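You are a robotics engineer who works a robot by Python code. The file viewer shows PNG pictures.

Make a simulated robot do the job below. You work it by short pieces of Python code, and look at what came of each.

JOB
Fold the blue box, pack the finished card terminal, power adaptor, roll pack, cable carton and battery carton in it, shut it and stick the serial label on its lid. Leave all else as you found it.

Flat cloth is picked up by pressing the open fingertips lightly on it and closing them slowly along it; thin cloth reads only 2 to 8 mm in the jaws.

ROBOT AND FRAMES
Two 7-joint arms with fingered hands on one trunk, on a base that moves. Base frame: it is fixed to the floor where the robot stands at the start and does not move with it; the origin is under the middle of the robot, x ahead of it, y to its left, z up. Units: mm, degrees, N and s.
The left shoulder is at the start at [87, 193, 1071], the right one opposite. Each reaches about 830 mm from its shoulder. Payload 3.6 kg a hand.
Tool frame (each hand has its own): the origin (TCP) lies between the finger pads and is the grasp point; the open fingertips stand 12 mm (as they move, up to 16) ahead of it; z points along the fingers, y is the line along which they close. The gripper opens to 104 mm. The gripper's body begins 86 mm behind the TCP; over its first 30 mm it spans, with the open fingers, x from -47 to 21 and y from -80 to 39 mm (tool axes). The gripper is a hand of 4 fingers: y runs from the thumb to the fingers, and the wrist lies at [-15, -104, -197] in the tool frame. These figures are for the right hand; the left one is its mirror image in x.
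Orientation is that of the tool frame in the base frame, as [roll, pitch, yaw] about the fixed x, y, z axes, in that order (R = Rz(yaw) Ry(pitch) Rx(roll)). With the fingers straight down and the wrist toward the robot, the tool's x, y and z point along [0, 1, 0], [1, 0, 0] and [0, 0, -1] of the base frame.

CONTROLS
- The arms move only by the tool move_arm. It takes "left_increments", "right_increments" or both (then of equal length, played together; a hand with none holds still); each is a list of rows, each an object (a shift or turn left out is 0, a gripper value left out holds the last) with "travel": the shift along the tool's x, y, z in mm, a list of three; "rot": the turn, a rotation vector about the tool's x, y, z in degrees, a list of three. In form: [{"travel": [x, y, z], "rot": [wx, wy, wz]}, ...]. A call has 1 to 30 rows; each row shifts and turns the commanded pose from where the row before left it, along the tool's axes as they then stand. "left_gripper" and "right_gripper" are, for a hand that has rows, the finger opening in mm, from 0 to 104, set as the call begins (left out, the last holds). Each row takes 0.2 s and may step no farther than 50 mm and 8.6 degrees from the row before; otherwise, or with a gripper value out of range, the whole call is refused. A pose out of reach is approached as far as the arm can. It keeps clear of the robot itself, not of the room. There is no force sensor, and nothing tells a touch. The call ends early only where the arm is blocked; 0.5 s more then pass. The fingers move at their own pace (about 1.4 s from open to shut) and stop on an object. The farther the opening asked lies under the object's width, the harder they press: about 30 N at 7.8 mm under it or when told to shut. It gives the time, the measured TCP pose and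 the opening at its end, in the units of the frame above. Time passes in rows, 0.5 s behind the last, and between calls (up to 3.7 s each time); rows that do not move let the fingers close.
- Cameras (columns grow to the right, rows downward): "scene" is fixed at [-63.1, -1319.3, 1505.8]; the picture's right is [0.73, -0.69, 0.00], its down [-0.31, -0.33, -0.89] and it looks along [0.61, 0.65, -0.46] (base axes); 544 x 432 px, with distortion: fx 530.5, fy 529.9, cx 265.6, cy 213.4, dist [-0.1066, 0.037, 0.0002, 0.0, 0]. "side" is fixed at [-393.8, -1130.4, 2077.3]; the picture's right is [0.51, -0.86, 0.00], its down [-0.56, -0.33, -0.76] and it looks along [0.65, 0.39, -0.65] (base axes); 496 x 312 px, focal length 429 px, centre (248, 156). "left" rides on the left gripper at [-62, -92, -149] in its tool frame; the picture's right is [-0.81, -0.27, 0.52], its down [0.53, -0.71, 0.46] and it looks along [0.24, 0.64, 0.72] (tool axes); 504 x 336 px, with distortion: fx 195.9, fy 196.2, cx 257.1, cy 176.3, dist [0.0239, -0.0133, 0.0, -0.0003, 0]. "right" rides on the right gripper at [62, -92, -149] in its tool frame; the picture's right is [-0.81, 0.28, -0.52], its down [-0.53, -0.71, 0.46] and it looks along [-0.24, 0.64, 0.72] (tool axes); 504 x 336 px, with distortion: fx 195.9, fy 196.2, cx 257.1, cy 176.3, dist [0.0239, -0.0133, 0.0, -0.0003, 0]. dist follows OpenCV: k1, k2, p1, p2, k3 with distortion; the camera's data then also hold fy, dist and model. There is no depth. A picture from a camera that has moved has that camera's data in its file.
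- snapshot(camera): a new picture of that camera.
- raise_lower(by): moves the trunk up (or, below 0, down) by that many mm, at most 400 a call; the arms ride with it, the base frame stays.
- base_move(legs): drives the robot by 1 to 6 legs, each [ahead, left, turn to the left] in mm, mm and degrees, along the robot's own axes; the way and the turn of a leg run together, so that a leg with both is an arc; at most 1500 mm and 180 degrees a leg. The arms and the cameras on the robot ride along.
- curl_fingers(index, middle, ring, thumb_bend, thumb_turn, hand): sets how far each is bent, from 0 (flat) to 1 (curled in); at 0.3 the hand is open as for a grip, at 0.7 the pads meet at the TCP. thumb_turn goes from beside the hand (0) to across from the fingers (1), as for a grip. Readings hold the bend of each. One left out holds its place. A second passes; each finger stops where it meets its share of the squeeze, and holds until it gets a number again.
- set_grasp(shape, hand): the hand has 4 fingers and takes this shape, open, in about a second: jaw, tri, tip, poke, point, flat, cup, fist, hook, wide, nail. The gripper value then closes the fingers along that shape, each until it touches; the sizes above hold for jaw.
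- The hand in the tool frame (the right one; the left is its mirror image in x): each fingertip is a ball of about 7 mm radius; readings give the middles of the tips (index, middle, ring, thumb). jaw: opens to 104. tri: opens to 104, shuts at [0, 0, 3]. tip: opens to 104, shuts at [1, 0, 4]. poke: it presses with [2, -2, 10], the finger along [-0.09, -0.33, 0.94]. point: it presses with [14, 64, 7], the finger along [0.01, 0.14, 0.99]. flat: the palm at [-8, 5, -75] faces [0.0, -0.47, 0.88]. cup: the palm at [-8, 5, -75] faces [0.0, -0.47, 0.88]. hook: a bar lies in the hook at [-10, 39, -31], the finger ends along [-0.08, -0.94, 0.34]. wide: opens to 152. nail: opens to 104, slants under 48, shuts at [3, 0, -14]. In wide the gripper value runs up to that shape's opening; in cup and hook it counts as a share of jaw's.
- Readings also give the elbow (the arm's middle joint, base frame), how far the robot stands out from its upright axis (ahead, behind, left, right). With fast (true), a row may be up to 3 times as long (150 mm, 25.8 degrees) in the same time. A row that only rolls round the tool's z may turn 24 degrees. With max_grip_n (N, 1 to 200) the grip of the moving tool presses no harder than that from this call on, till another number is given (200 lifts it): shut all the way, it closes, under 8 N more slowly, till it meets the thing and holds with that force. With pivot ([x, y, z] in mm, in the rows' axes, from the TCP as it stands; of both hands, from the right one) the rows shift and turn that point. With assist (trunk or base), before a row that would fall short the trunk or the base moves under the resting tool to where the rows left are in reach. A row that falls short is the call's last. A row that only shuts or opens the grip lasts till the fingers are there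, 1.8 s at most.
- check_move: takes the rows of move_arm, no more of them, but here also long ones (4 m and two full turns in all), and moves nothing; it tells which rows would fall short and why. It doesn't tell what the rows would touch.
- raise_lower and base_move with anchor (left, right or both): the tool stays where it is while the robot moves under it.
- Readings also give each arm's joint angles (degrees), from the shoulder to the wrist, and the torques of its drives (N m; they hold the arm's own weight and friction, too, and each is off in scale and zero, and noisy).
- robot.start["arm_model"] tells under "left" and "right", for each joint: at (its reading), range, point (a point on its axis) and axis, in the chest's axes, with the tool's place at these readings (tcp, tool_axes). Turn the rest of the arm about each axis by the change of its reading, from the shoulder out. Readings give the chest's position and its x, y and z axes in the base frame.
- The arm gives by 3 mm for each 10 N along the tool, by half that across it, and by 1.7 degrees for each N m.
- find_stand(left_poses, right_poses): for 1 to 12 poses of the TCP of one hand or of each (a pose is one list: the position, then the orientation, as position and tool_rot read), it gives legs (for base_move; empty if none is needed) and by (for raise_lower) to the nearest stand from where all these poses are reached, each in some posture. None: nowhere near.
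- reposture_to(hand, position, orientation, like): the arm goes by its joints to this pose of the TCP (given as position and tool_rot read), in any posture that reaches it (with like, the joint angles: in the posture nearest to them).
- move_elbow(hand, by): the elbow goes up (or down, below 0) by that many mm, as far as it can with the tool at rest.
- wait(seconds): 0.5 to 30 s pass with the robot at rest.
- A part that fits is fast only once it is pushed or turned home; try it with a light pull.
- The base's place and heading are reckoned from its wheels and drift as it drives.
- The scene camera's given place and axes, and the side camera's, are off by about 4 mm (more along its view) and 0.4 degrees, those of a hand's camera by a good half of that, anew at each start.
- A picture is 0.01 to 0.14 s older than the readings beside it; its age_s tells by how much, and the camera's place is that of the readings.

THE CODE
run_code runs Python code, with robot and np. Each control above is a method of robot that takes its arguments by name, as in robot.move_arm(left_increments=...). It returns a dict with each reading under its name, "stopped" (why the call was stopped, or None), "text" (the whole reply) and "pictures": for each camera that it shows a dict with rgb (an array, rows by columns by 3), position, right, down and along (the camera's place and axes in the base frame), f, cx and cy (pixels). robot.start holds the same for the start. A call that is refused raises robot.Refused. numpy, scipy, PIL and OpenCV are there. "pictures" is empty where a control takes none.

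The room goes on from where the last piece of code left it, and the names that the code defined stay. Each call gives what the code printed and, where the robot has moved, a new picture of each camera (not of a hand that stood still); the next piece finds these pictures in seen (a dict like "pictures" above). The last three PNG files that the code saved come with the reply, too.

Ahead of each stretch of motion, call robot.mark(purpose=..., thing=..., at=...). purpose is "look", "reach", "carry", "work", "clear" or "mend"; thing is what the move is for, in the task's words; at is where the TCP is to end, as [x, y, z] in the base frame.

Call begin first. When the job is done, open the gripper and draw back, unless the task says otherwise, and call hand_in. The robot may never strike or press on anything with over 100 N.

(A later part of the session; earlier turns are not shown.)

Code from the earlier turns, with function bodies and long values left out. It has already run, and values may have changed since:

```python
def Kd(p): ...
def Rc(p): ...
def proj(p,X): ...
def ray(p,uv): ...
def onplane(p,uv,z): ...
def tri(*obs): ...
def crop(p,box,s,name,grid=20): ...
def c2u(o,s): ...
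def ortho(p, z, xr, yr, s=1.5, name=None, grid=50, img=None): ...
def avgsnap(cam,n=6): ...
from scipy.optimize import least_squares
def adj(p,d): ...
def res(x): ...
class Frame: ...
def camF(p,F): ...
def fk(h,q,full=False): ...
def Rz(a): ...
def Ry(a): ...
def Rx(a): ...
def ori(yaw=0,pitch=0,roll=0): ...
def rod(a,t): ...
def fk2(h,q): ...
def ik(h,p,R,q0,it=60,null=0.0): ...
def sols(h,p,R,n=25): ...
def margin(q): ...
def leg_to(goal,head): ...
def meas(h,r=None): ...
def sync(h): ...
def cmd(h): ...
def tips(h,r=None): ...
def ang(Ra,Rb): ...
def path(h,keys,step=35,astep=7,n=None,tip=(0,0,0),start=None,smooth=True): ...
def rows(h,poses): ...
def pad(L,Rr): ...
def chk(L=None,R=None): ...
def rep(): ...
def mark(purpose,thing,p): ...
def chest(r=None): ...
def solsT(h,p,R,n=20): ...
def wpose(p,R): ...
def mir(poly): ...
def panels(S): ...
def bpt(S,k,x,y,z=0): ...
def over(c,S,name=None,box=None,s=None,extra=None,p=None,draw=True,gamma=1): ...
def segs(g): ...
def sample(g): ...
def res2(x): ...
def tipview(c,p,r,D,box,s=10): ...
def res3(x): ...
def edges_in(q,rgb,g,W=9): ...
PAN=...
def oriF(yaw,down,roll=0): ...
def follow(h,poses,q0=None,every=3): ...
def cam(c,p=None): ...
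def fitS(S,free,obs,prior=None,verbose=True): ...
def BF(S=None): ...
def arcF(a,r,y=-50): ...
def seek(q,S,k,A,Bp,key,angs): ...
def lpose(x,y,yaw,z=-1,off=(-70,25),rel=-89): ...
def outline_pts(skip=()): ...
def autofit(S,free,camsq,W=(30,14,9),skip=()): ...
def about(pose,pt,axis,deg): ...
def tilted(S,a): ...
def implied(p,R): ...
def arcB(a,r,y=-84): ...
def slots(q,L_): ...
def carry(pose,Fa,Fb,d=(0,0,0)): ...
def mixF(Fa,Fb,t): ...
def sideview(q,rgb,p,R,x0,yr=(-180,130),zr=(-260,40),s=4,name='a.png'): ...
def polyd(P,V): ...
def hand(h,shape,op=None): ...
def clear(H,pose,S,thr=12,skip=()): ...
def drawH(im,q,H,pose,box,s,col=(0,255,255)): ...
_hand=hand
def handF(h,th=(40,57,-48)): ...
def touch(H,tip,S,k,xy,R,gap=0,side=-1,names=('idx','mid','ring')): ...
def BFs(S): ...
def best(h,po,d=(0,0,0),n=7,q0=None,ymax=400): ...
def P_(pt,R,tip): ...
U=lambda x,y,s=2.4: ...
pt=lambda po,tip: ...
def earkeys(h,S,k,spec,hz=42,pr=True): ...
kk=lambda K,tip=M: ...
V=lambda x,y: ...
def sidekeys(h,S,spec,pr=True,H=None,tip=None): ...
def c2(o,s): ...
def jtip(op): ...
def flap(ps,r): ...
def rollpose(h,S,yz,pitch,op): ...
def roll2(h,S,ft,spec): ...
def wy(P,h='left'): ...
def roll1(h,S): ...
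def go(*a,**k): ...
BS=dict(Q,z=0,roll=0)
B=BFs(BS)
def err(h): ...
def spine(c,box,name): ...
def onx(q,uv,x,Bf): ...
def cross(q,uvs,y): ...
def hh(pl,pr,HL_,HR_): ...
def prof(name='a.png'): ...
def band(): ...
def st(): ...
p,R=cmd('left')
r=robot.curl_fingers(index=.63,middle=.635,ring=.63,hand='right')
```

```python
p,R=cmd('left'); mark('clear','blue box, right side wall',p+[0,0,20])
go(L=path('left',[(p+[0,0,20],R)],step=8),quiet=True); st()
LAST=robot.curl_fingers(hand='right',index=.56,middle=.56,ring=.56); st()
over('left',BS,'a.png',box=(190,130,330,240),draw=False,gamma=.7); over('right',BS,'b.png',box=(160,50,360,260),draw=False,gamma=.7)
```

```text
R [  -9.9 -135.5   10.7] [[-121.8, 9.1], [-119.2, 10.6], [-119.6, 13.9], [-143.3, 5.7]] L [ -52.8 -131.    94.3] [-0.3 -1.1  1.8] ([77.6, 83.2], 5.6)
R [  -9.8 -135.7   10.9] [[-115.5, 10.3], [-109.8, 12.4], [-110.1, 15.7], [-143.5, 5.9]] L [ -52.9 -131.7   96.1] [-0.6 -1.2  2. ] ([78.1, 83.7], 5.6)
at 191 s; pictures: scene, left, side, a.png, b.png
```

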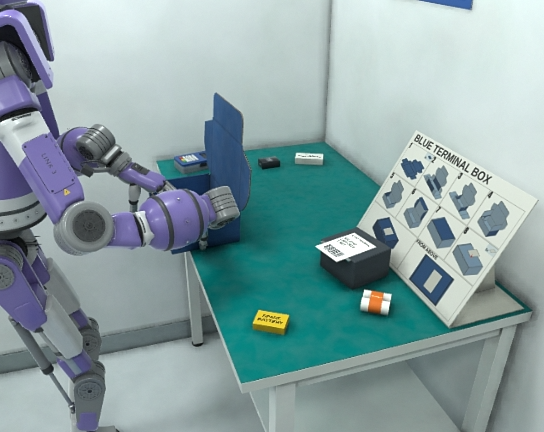

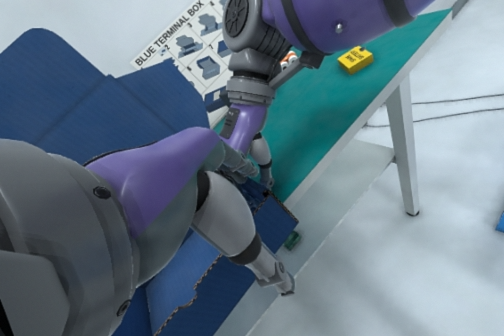

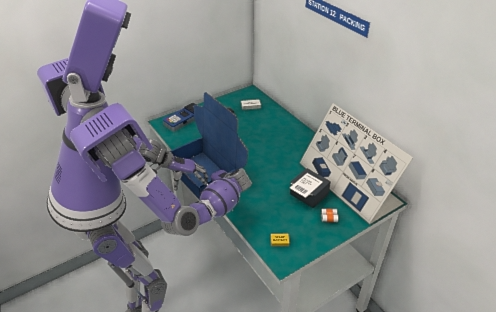

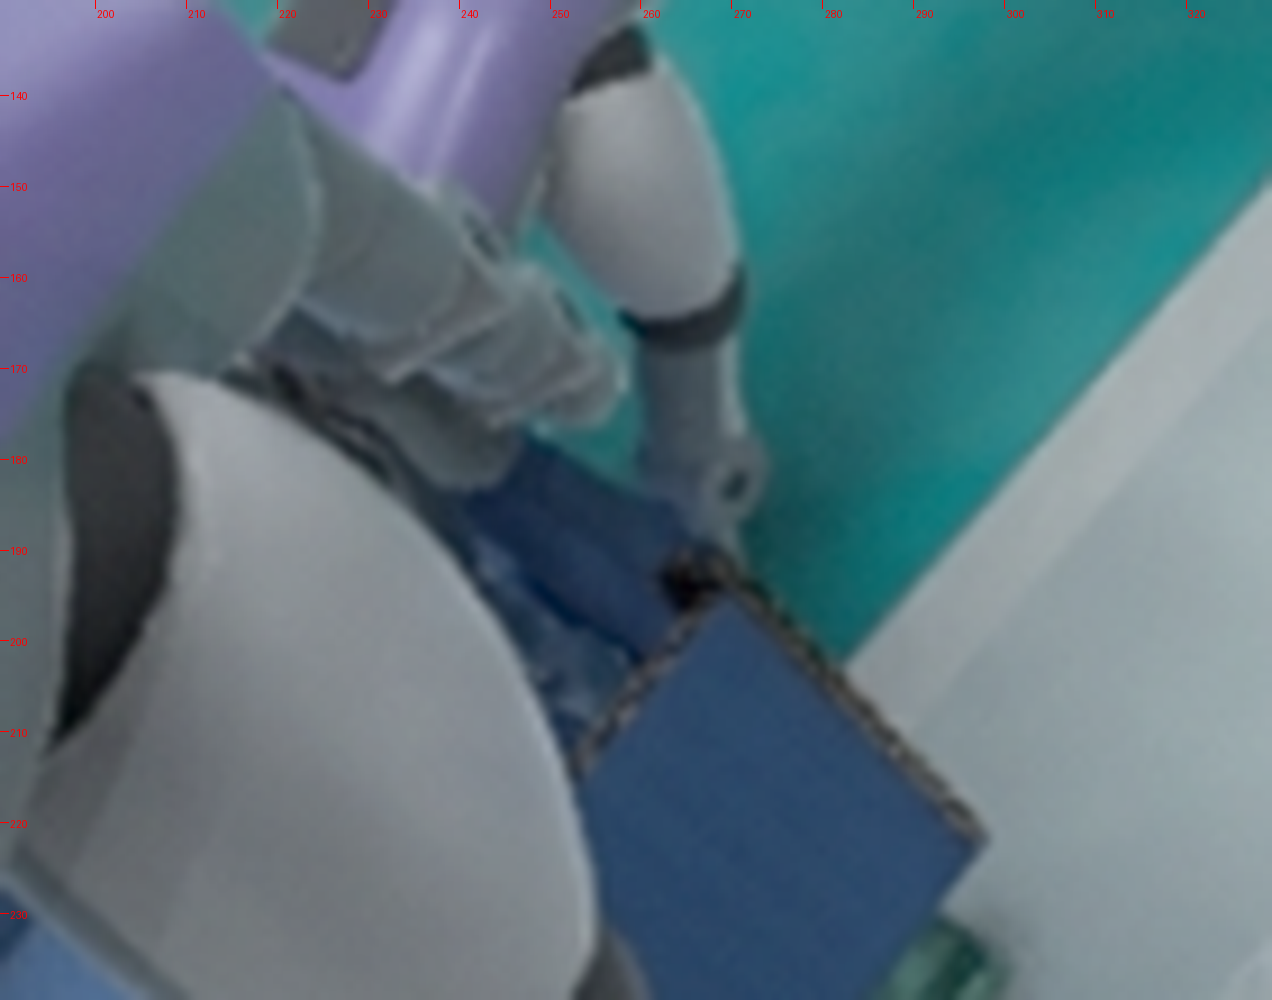

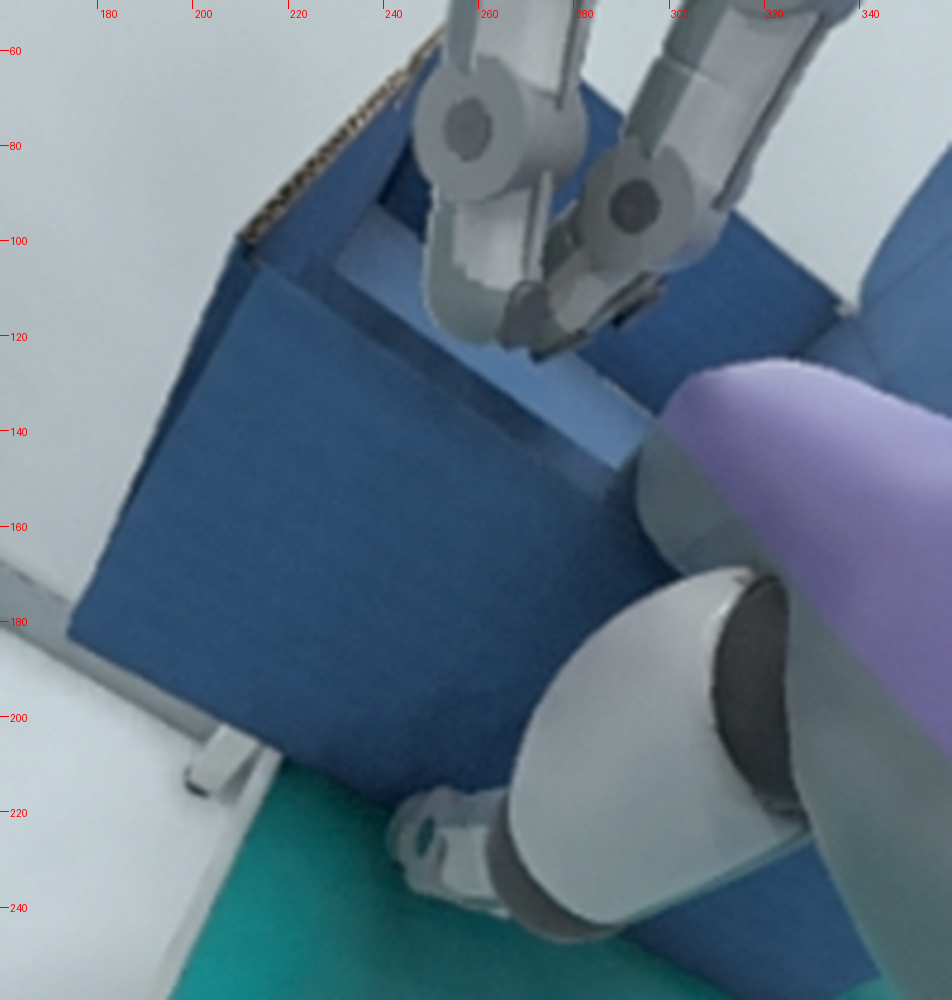

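```python
for k,v in PAN.items(): print(k,v)
print(BS)
BS.update(SR=90,pR=90,IR=90)
over('left',BS,'a.png',box=(200,140,320,240),gamma=.6); over('right',BS,'b.png',box=(160,50,360,280),gamma=.7)
over('left',BS,'c.png',box=(230,170,280,220),gamma=.55,draw=False)
```

```text
base (None, None, None, [(-86.5, -133), (-86.5, 133), (86.5, 133), (86.5, -133)])
F ('base', (-86.5, 0), (0, 1), [(-86.5, -130.5), (-86.5, 130.5), (-167, 130.5), (-167, -130.5)])
B ('base', (86.5, 0), (0, -1), [(86.5, -130.5), (86.5, 130.5), (167, 130.5), (167, -130.5)])
lid ('B', (167, 0), (0, -1), [(167, -122), (167, 122), (335.5, 122), (335.5, -122)])
tuck ('lid', (335.5, 0), (0, -1), [(335.5, -118), (335.5, 118), (398, 116.5), (412, 103), (412, -103), (398, -116.5)])
eFL ('F', (0, 130.5), (1, 0), [(-89, 130.5), (-89, 212), (-150, 212), (-161, 188), (-165, 130.5)])
eBL ('B', (0, 130.5), (1, 0), [(89, 130.5), (89, 212), (150, 212), (161, 188), (165, 130.5)])
dL ('lid', (0, 122), (1, 0), [(168, 122), (177, 145), (203, 172), (243, 193.5), (303, 193.5), (330, 122)])
SL ('base', (0, 133), (1, 0), [(-88, 133), (88, 133), (88, 214), (-88, 214)])
pL ('SL', (0, 214), (1, 0), [(-84, 214), (84, 214), (84, 222), (-84, 222)])
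IL ('pL', (0, 222), (1, 0), [(-84, 222), (84, 222), (81, 300.4), (-81, 300.4)])
eFR ('F', (0, -130.5), (-1, 0), [(-89, -130.5), (-89, -212), (-150, -212), (-161, -188), (-165, -130.5)])
eBR ('B', (0, -130.5), (-1, 0), [(89, -130.5), (89, -212), (150, -212), (161, -188), (165, -130.5)])
dR ('lid', (0, -122), (-1, 0), [(168, -122), (177, -145), (203, -172), (243, -193.5), (303, -193.5), (330, -122)])
SR ('base', (0, -133), (-1, 0), [(-88, -133), (88, -133), (88, -214), (-88, -214)])
pR ('SR', (0, -214), (-1, 0), [(-84, -214), (84, -214), (84, -222), (-84, -222)])
IR ('pR', (0, -222), (-1, 0), [(-84, -222), (84, -222), (81, -300.4), (-81, -300.4)])
{'yaw': -0.3, 'F': 85.9, 'x': -82.8, 'y': -30.9, 'B': 85.9, 'lid': 0, 'eBR': 90, 'dR': 5, 'eFR': 90, 'SR': 76.1, 'pR': 65.2, 'IR': 50.0, 'dL': 0, 'eBL': 90, 'eFL': 90, 'SL': 90, 'pL': 90, 'IL': 90, 'z': 0, 'roll': 0}
at 191 s; pictures: a.png, b.png, c.png
```

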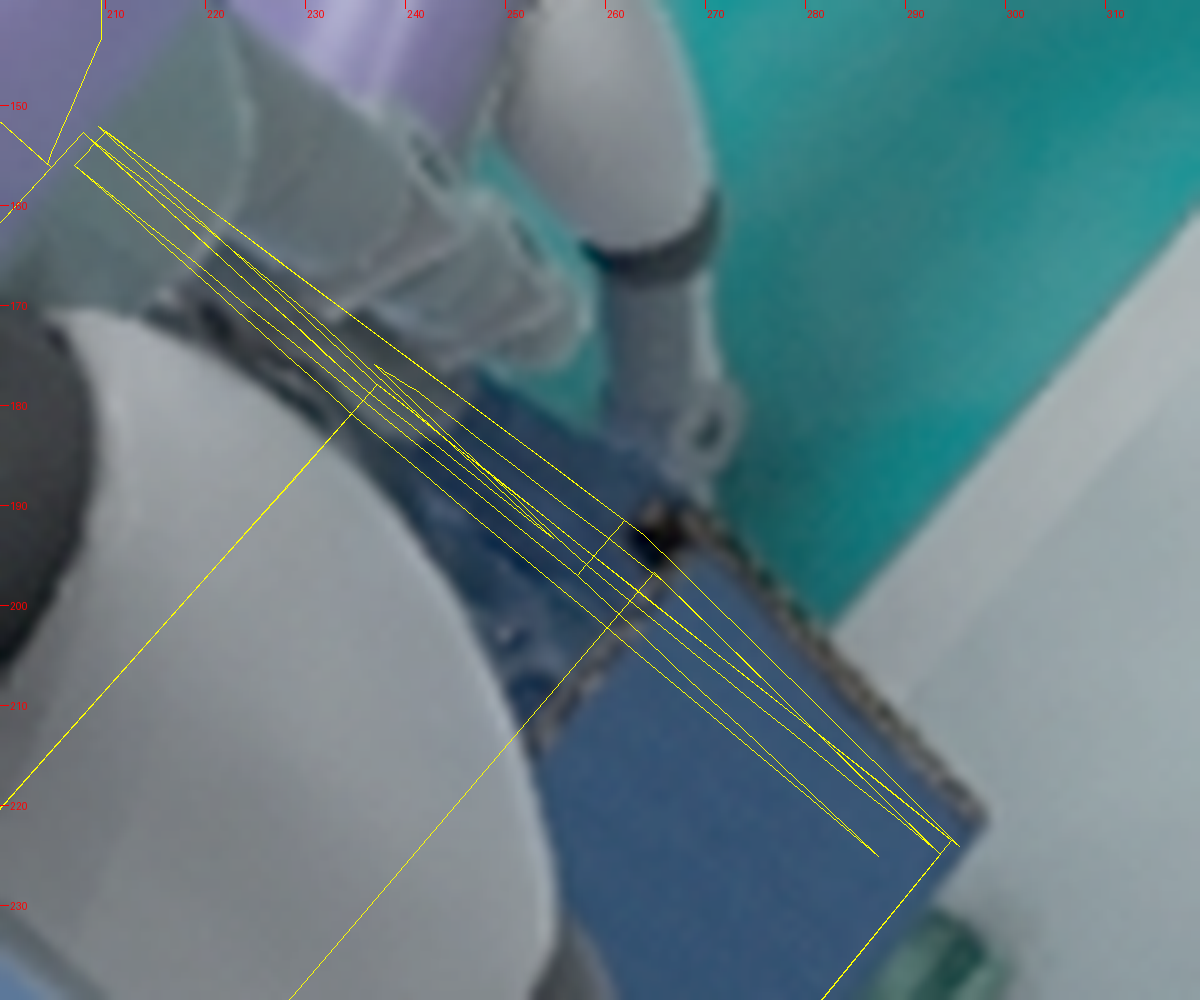

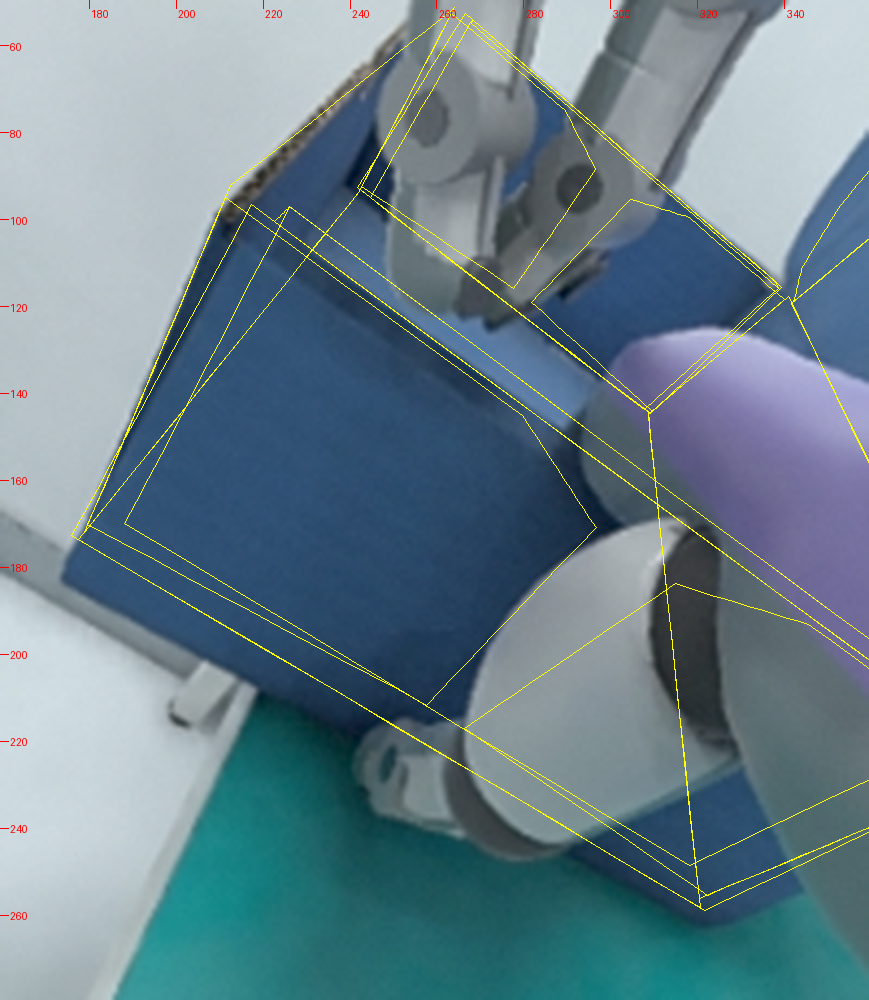

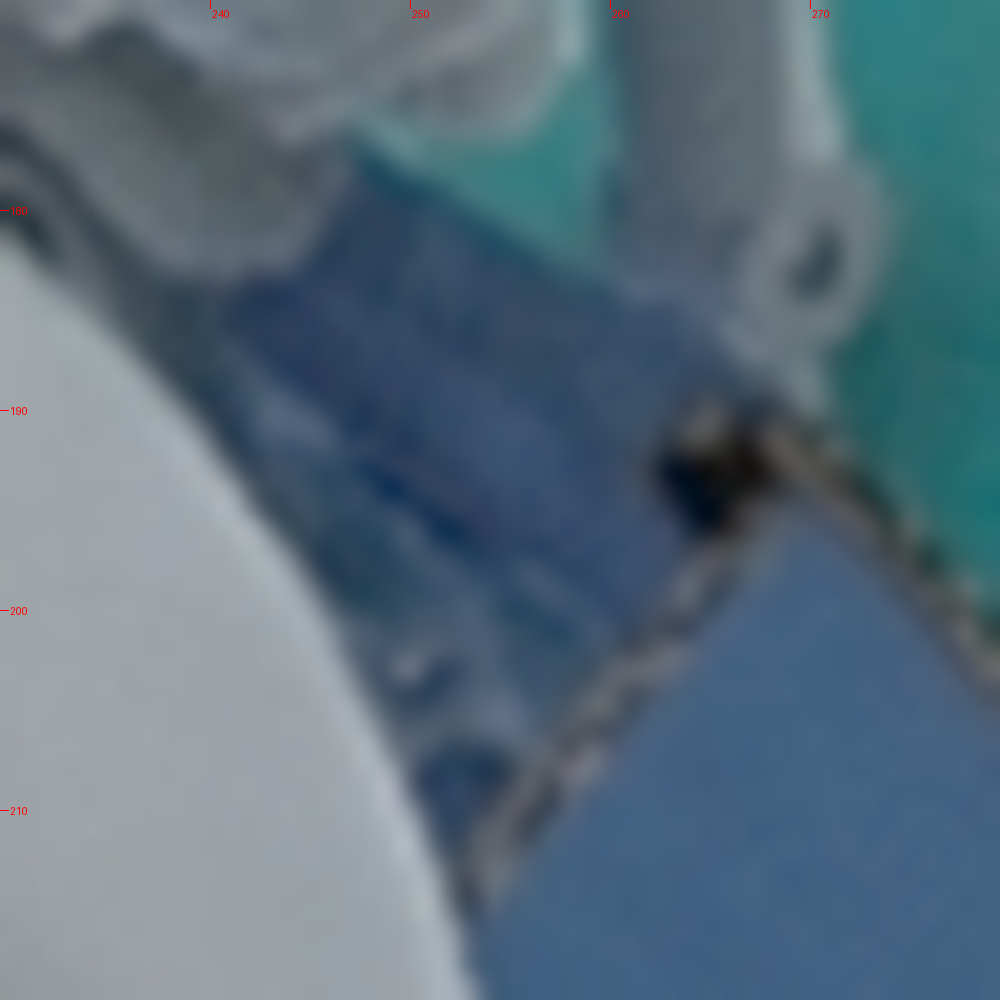

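```python
qr=cam('right'); ql=cam('left')
obs=[(qr,'base',(-88,-135,-2),(173.8,182.5)),(qr,'base',(88,-135,-2),(322,262)),(ql,'base',(-88.5,-135,-2),(298.7,221.5)),(ql,'F',(-167,-130.5,-1),(267.5,194.5)),(qr,'F',(-167,-130.5,-1),(210.5,99.5)),(qr,'pL',(84,222,-2),(338.5,116))]
def fitS(S,free,obs,prior=None,verbose=True):
    def rs(v):
        Q=dict(S); Q.update(zip(free,v)); X=panels(Q); r=[]
        for q,k,xy,uv in obs:
            R,t=X[k]
            if np.ndim(xy)==1: r+=list(proj(q,R@np.array([*xy,0.])[:3]+t)[0]-uv)
            else:
                V=np.array([[*a,0.][:3] for a in xy])@R.T+t; n=np.cross(V[0]-q['position'],V[1]-q['position']); r.append(ray(q,uv)[0]@n/np.linalg.norm(n)*q['f'])
        return np.r_[r,[(Q[k]-S.get(k,0))/100 for k in free]]
    s=least_squares(rs,[S.get(k,0) for k in free],loss='soft_l1'); Q=dict(S); Q.update({k:round(float(v),1) for k,v in zip(free,s.x)})
    if verbose: print({k:Q[k] for k in free},'res',np.round(s.fun[:-len(free)],1).tolist())
    return Q
S1=fitS(BS,['x','y','yaw','F'],obs)
B1=BFs(S1)
for y in (0,20,40):
  for pit in (0,8):
    po=(B1.w([-91,y,48]),ori(S1['yaw'],pit)); print(y,pit,best('left',po))
print(robot.start['arm_model']['left'])
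```

```text
{'x': -83.3, 'y': -33.9, 'yaw': 0.9, 'F': 85.6} res [0.2, -2.3, 0.1, 1.1, -0.4, -1.4, 0.1, -1.4, 0.4, -4.3, -0.1, -1.8]
0 0 (20, [27, 28, -69, 124, -9, -92, 72], [-362, 253, 210])
0 8 (20, [20, 27, -68, 124, -23, -87, 71], [-397, 251, 199])
20 0 (18, [27, 32, -68, 126, -8, -90, 73], [-366, 273, 218])
20 8 (18, [19, 31, -67, 126, -22, -86, 72], [-401, 270, 207])
40 0 (16, [27, 36, -68, 128, -6, -88, 73], [-371, 292, 228])
40 8 (16, [19, 35, -66, 128, -20, -84, 73], [-405, 290, 217])
{'at': [143.97, 5.95, -71.92, 97.24, -105.79, 107.6, -93.91], 'range': [[-66.0, 170.0], [-23.0, 147.0], [-147.0, 147.0], [2.0, 144.0], [-164.0, 164.0], [-115.0, 115.0], [-172.0, 172.0]], 'point': [[20.0, 124.6, 0.0], [20.0, 192.6, 0.0], [74.8, 202.3, 75.3], [196.9, 197.4, 258.6], [188.7, 109.2, 297.5], [136.7, -77.0, 328.6], [188.8, -77.0, 310.9]], 'axis': [[0.0, -1.0, 0.0], [-0.8087, 0.0, 0.5883], [-0.5851, -0.1036, -0.8043], [0.7876, -0.3087, -0.5332], [0.2653, 0.951, -0.1588], [0.3207, 0.0683, 0.9447], [-0.9469, -0.0001, 0.3215]], 'slides': [False, False, False, False, False, False, False], 'tcp': [334.1, -92.0, 224.3], 'tool_axes': [[-0.0001, 1.0, -0.0001], [0.8266, 0.0002, 0.5628], [0.5628, 0.0, -0.8266]]}
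at 191 s; pictures: none, as the robot has not moved
```

```python
BS.update(x=-83.3,y=-34.0,yaw=0.6,F=85.6); B=BFs(BS)
p0,R0_=cmd('left'); print(B.l(p0))
keys=[(B.w([-106,-70,108]),ori(-14,6)),(B.w([-97,-15,92]),ori(-2,4)),(B.w([-92,0,52]),ori(BS['yaw'],3))]
PL=path('left',keys,step=30)
HRr=_hand('right','jaw',30)
for i,po in enumerate(PL):
    op=np.interp(i,[0,3],[104,50]); H=_hand('left','jaw',op)
    print(i,np.round(B.l(po[0])),clear(H,po,BS,10),hh(po,meas('right'),H,HRr))
chk(L=PL)
```

```text
[-111.1 -110.1   89.4]
0 [-109.  -91.  103.] [] mid-idx 18
1 [-106.  -71.  108.] [] idx-idx 32
2 [-102.  -45.  104.] [] idx-idx 54
3 [-98. -20.  95.] [] idx-idx 76
4 [-95.  -7.  80.] [] idx-idx 81
5 [-92.  -0.  52.] [] idx-idx 81
check: every row is in reach
at 191 s; pictures: scene, side
```

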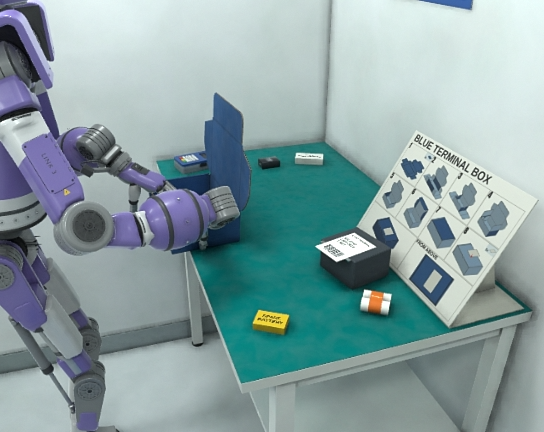

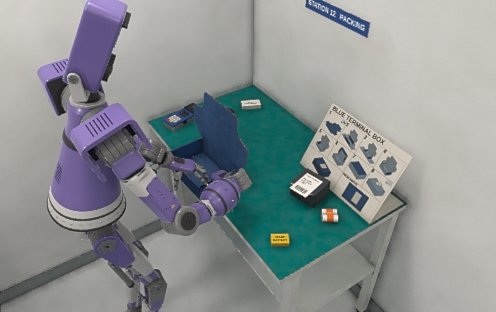

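```python
mark('reach','blue box, front wall',PL[-1][0])
go(L=PL,lg=56)
over('left',BS,'a.png',draw=False,gamma=.7); over('right',BS,'b.png',draw=False,gamma=.7)
```

```text
t 193.0 stopped: None
  left T [-174.6  -34.8   52.5] err [0.7 0.1 0.5] 0.4 q [5, 17, -47, 126, -23, -84, 49] elb [-466.  197.  176.] open 56.2
     tips [[-139.5, -40.1, 51.0], [-139.0, -23.1, 50.6], [-139.7, -7.0, 53.7], [-210.0, -35.9, 46.9]]
  right T [ -93.2 -166.8   10.7] err [-0.7 -2.   2.2] 0.3 q [27, 27, -25, 82, 80, -75, -80] elb [-355. -388.  215.] open 28.9
     tips [[-95.4, -131.2, 12.7], [-82.3, -141.0, 12.2], [-65.6, -141.4, 15.5], [-93.0, -174.6, 5.7]]
at 193 s; pictures: scene, right, left, side, a.png, b.png
```

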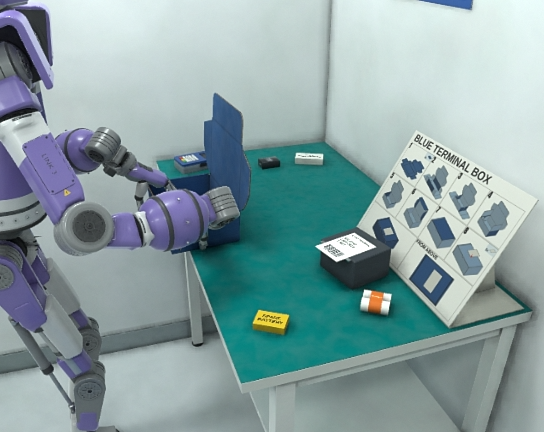

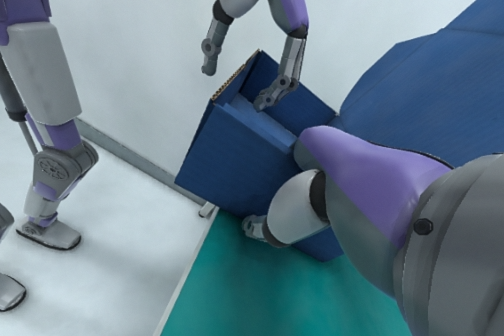

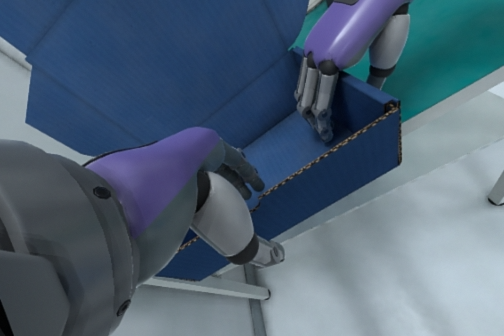

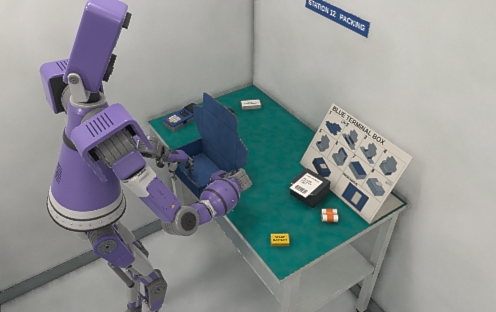

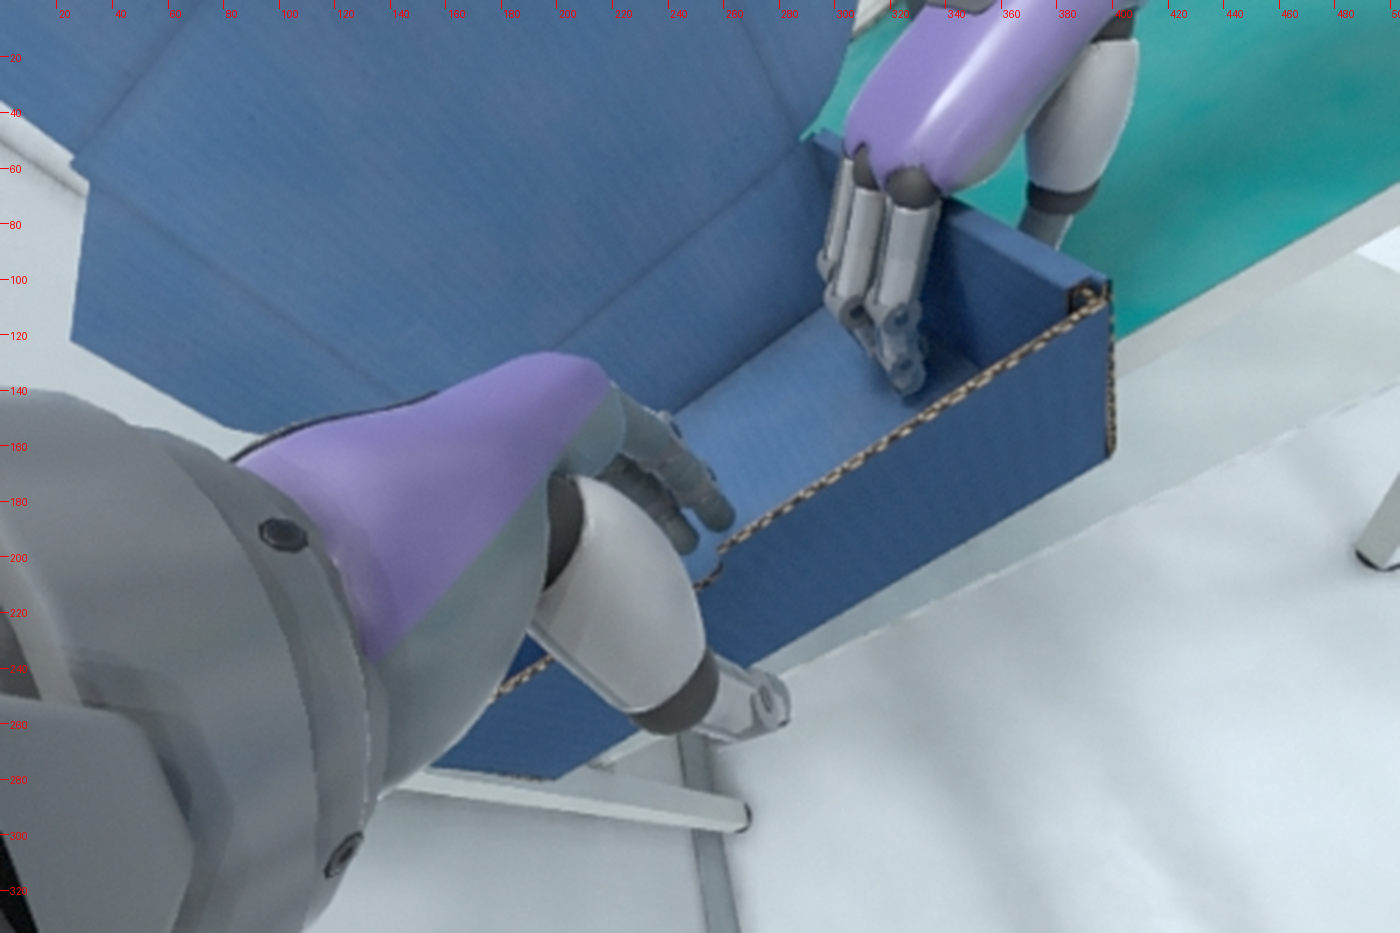

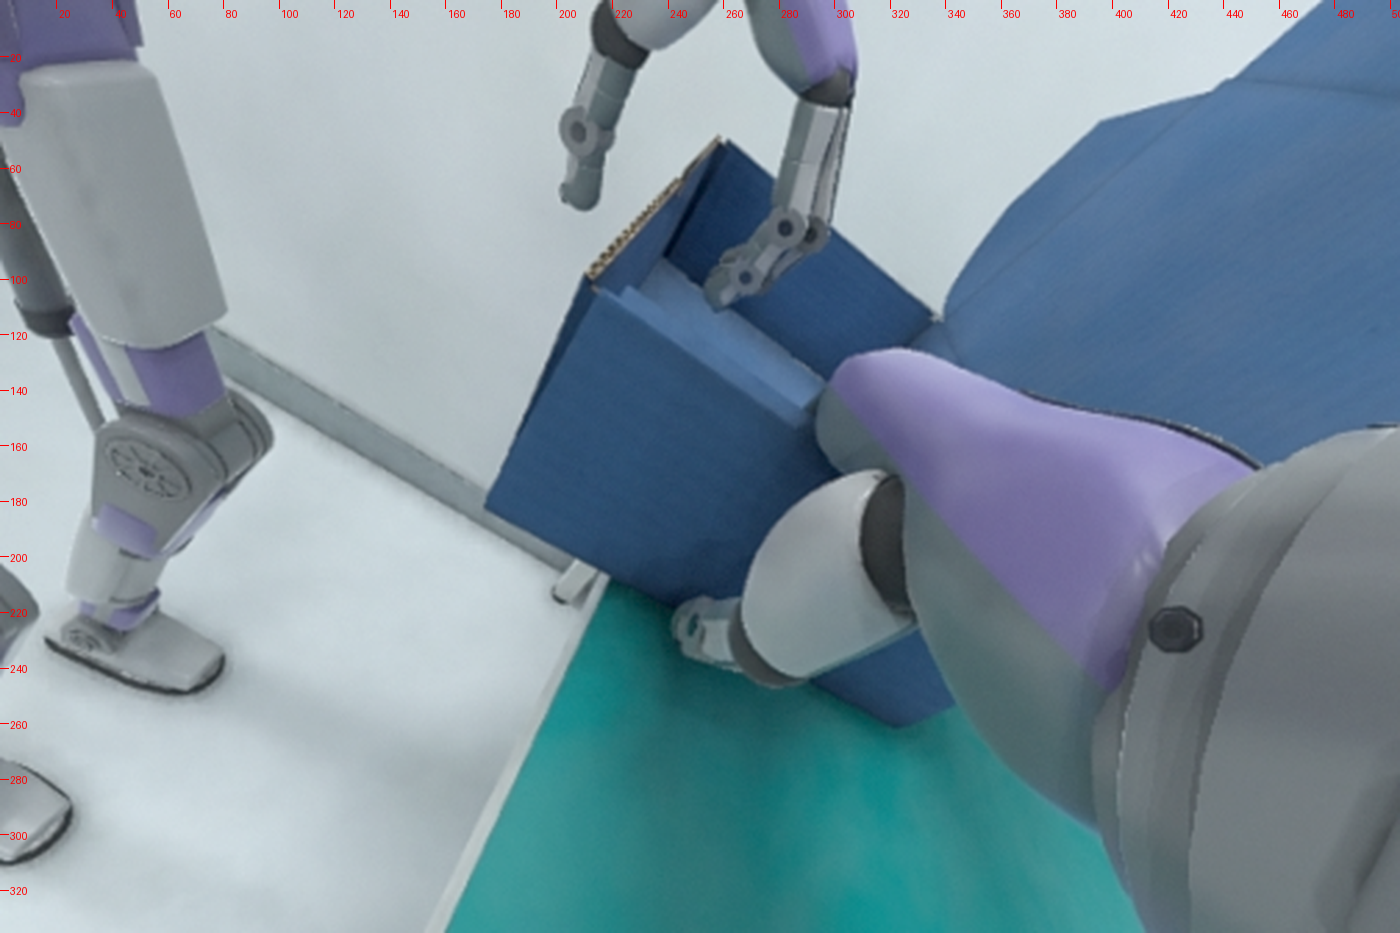

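```python
ex=[(B.w([-81,-124.5,0]),B.w([81,-124.5,0])),(B.w([-81,-116,1]),B.w([81,-116,1]))]
over('left',BS,'a.png',box=(280,40,410,170),gamma=.6,extra=ex); over('left',BS,'b.png',box=(300,80,410,160),gamma=.55,draw=False)
```

```text
at 193 s; pictures: a.png, b.png
```

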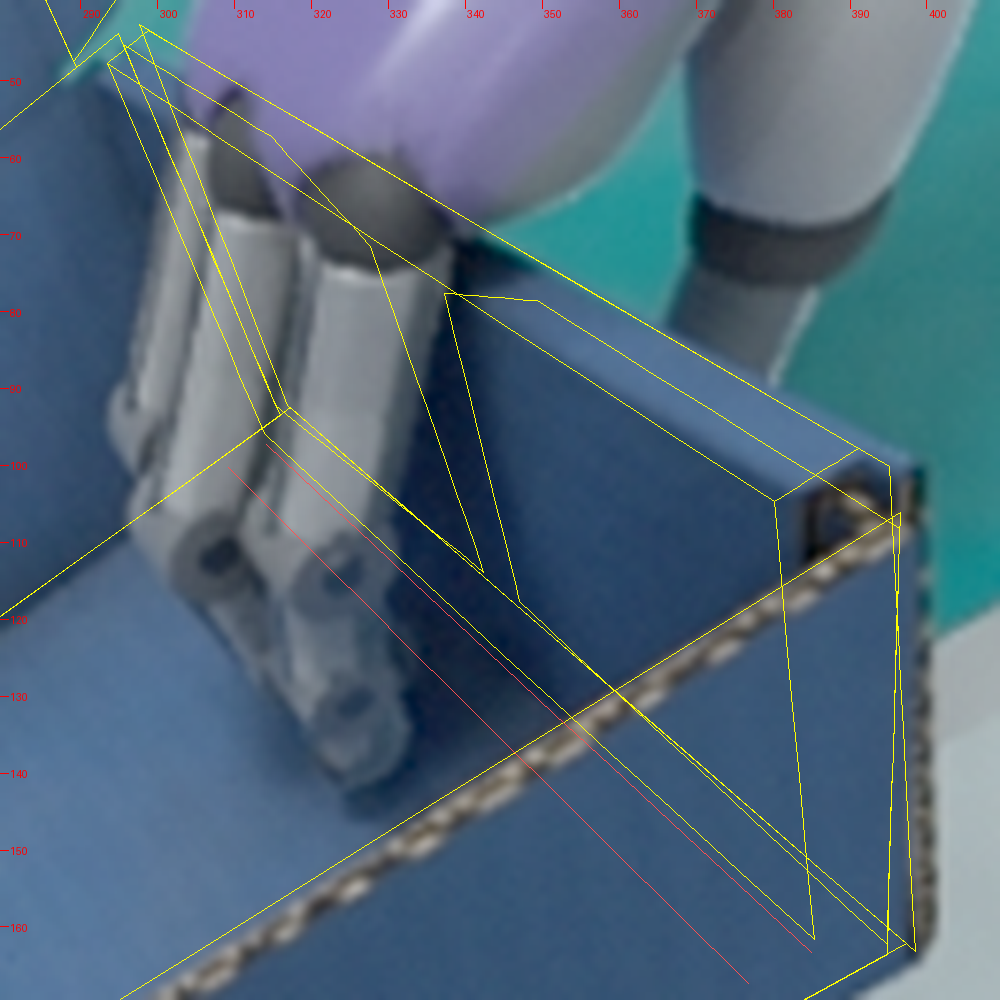

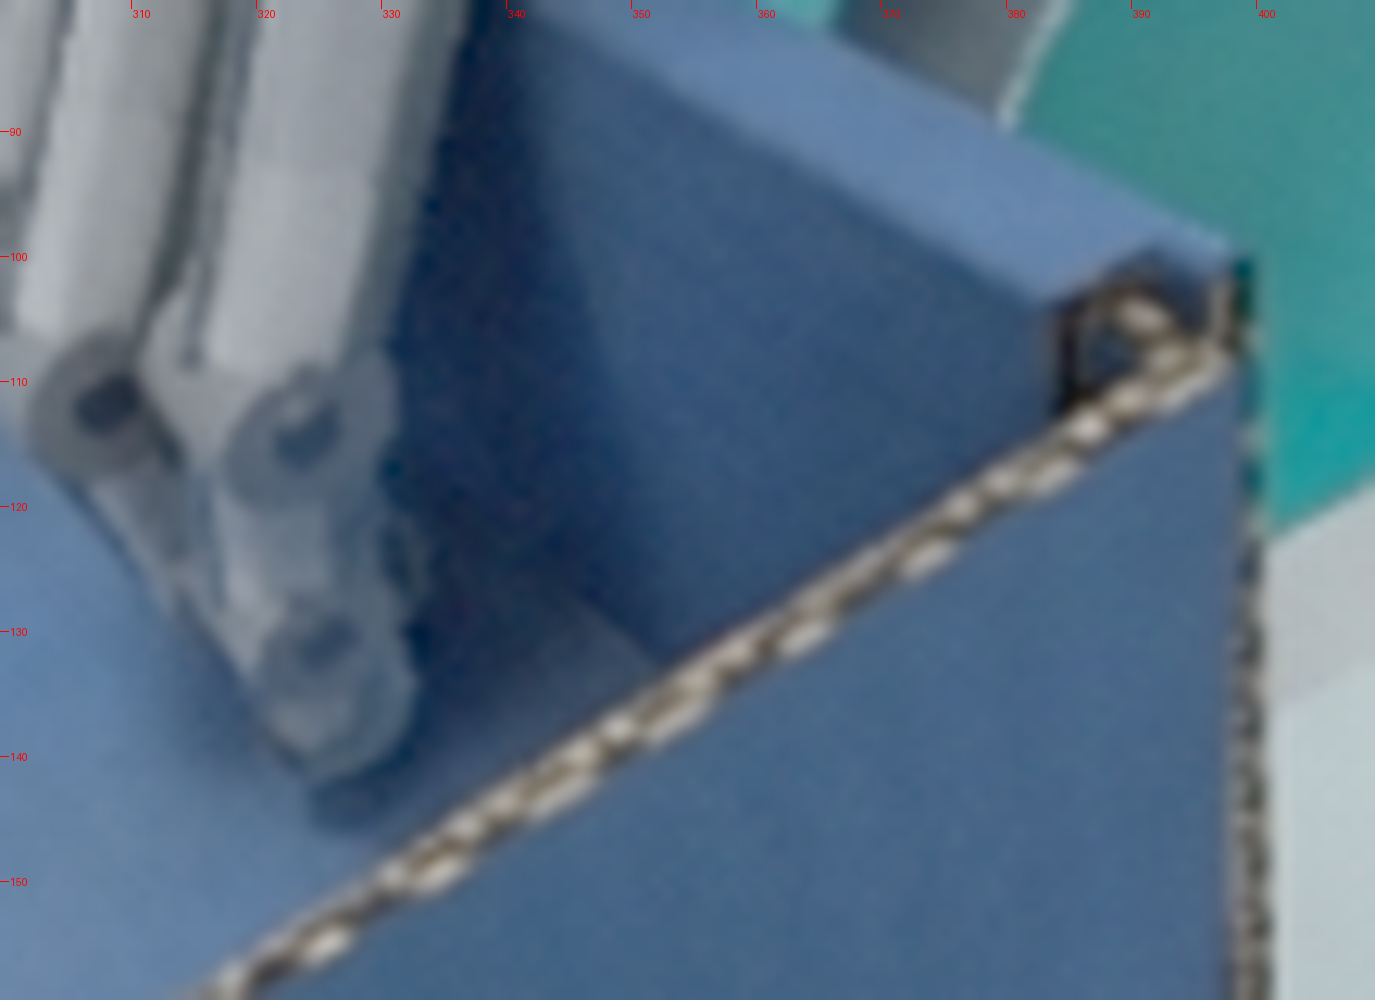

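```python
p,R=cmd('right'); pm,_=meas('right'); mark('clear','blue box, right side wall',pm+[0,-4,30])
go(R=path('right',[(pm+[0,-4,6],R),(pm+[0,-5,30],R)],step=14))
over('left',BS,'a.png',box=(280,20,410,170),gamma=.6,draw=False,extra=ex); over('right',BS,'b.png',gamma=.7)
```

```text
t 194.7 stopped: None
  left T [-174.6  -34.9   52.7] err [0.7 0.  0.7] 0.4 q [5, 17, -47, 126, -23, -84, 49] elb [-466.  197.  176.] open 56.6
     tips [[-139.5, -40.2, 51.2], [-138.9, -23.2, 50.8], [-139.6, -7.1, 53.9], [-210.0, -36.0, 47.1]]
  right T [ -93.1 -172.1   40.3] err [ 0.1 -0.3 -0.4] 0.2 q [27, 29, -24, 88, 81, -77, -75] elb [-358. -396.  223.] open 17.8
     tips [[-93.1, -147.6, 40.3], [-82.2, -146.3, 41.8], [-65.4, -146.7, 45.1], [-92.5, -180.2, 35.5]]
at 195 s; pictures: scene, right, side, a.png, b.png
```

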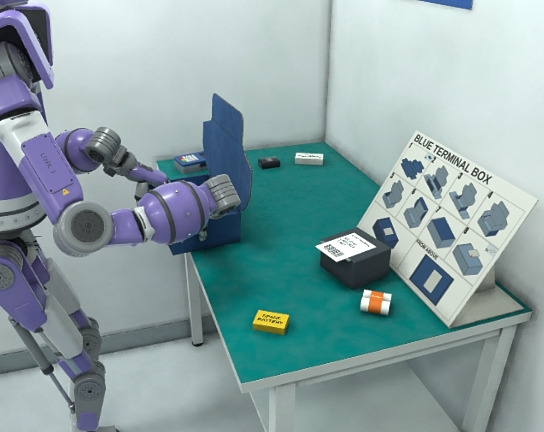

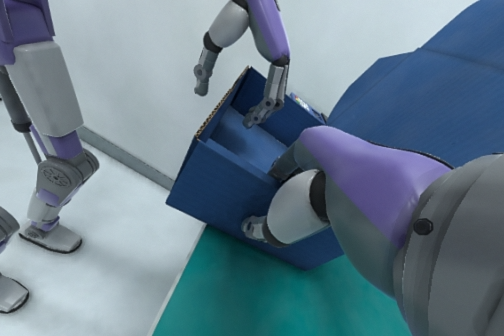

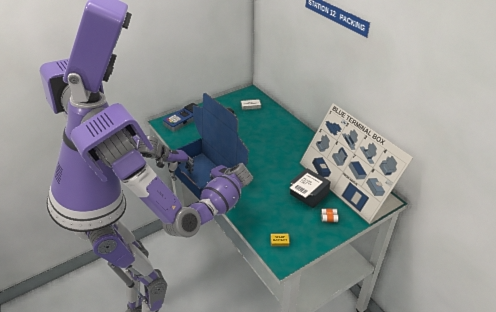

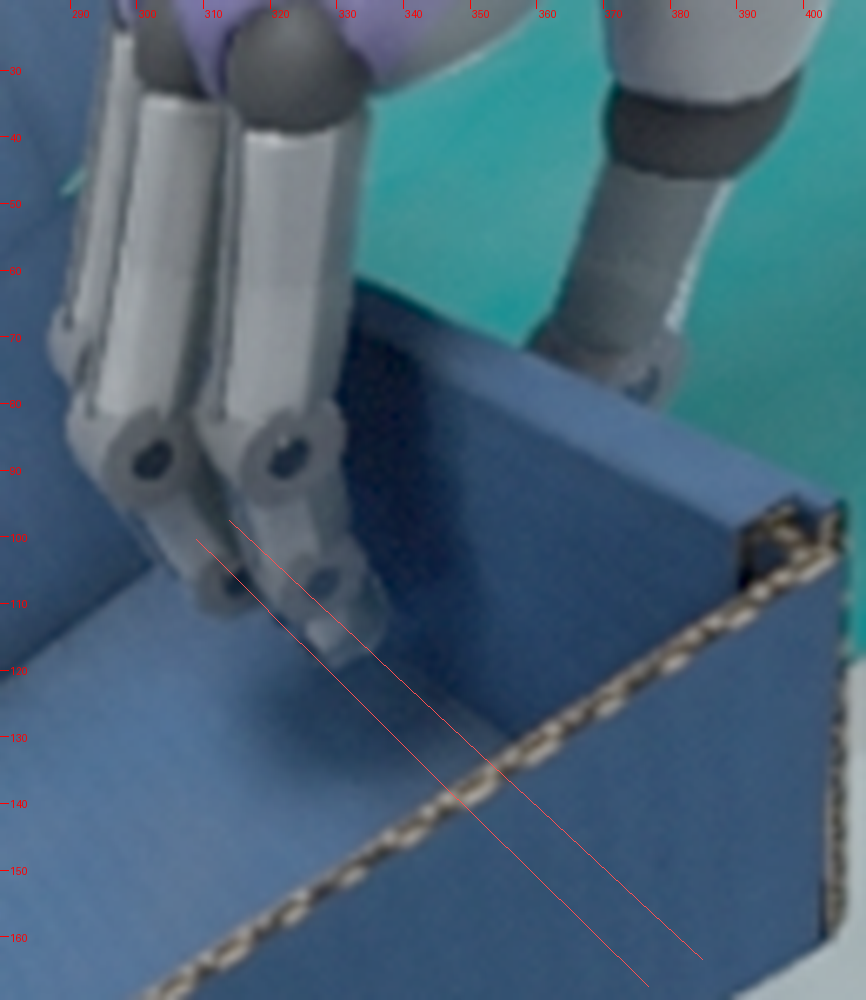

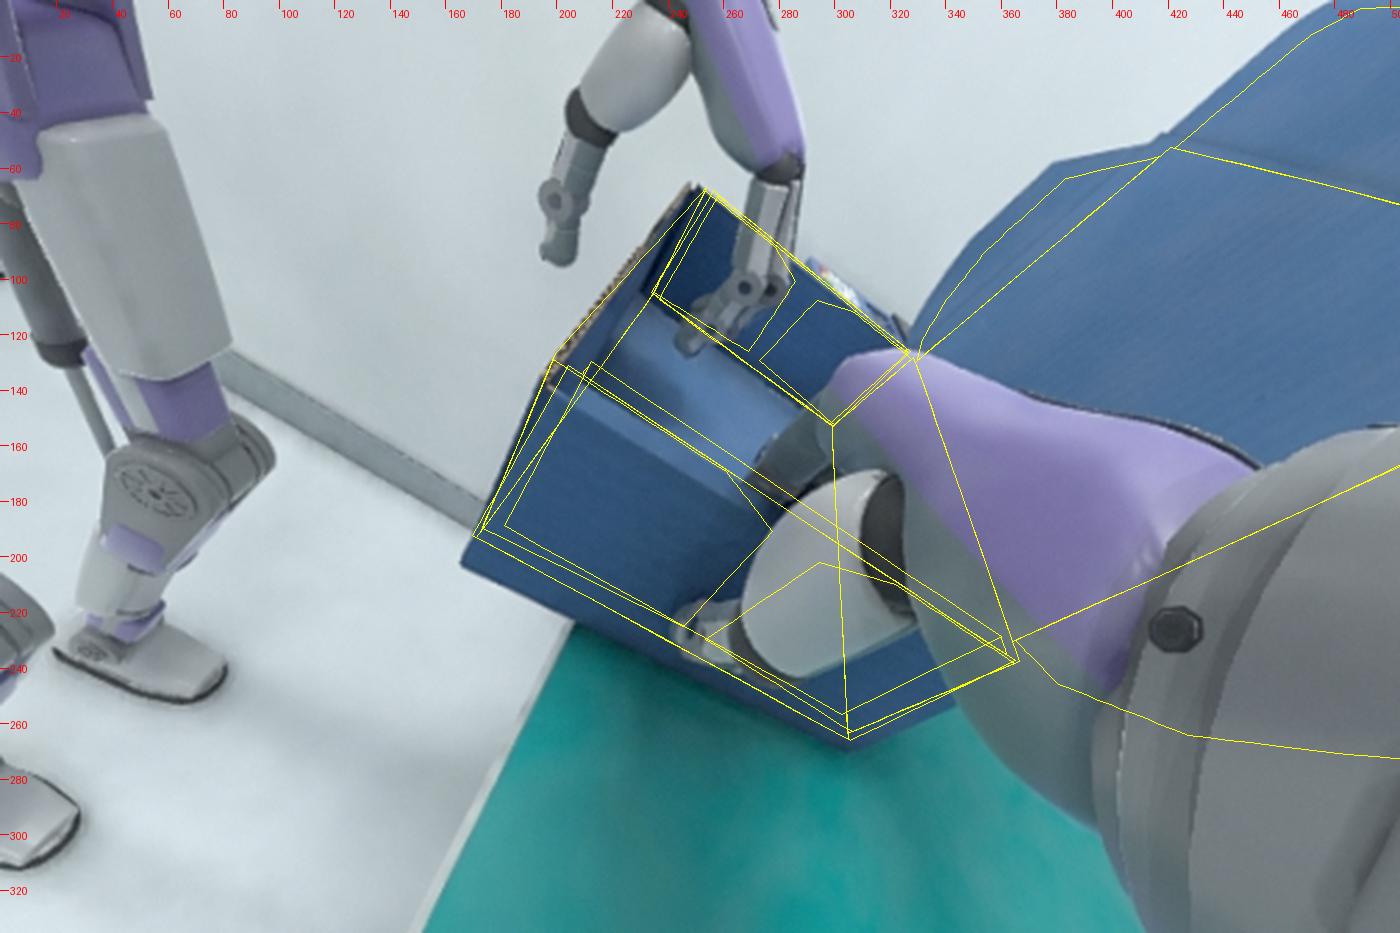

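```python
p,R=cmd('right'); mark('clear','blue box, right side wall',p+[0,-6,78])
PR=path('right',[(p+[0,1,40],R),(p+[0,-6,78],R)],step=20)
pl,Rl=cmd('left')
go(R=PR,L=[(pl+[-1,-1.5,0],Rl)]*len(PR),lg=0,max_grip_n=14)
over('left',BS,'a.png',box=(250,10,430,190),gamma=.6,draw=False); over('right',BS,'b.png',gamma=.7,draw=False)
```

```text
t 196.2 stopped: None
  left T [-177.   -37.6   50.7] err [-0.7 -1.2 -1.3] 0.4 q [5, 16, -48, 126, -23, -84, 49] elb [-463.  198.  171.] open 20.0
     tips [[-160.7, -43.0, 47.1], [-160.7, -26.6, 47.1], [-159.1, -9.4, 51.8], [-196.8, -38.2, 46.5]]
  right T [ -91.8 -178.3  117.5] err [ 1.5 -0.5 -1.2] 0.2 q [30, 33, -21, 99, 84, -83, -64] elb [-348. -416.  240.] open 20.4
     tips [[-96.3, -150.8, 118.6], [-80.9, -152.5, 119.0], [-64.1, -152.9, 122.3], [-91.2, -186.3, 112.7]]
at 196 s; pictures: scene, right, left, side, a.png, b.png
```

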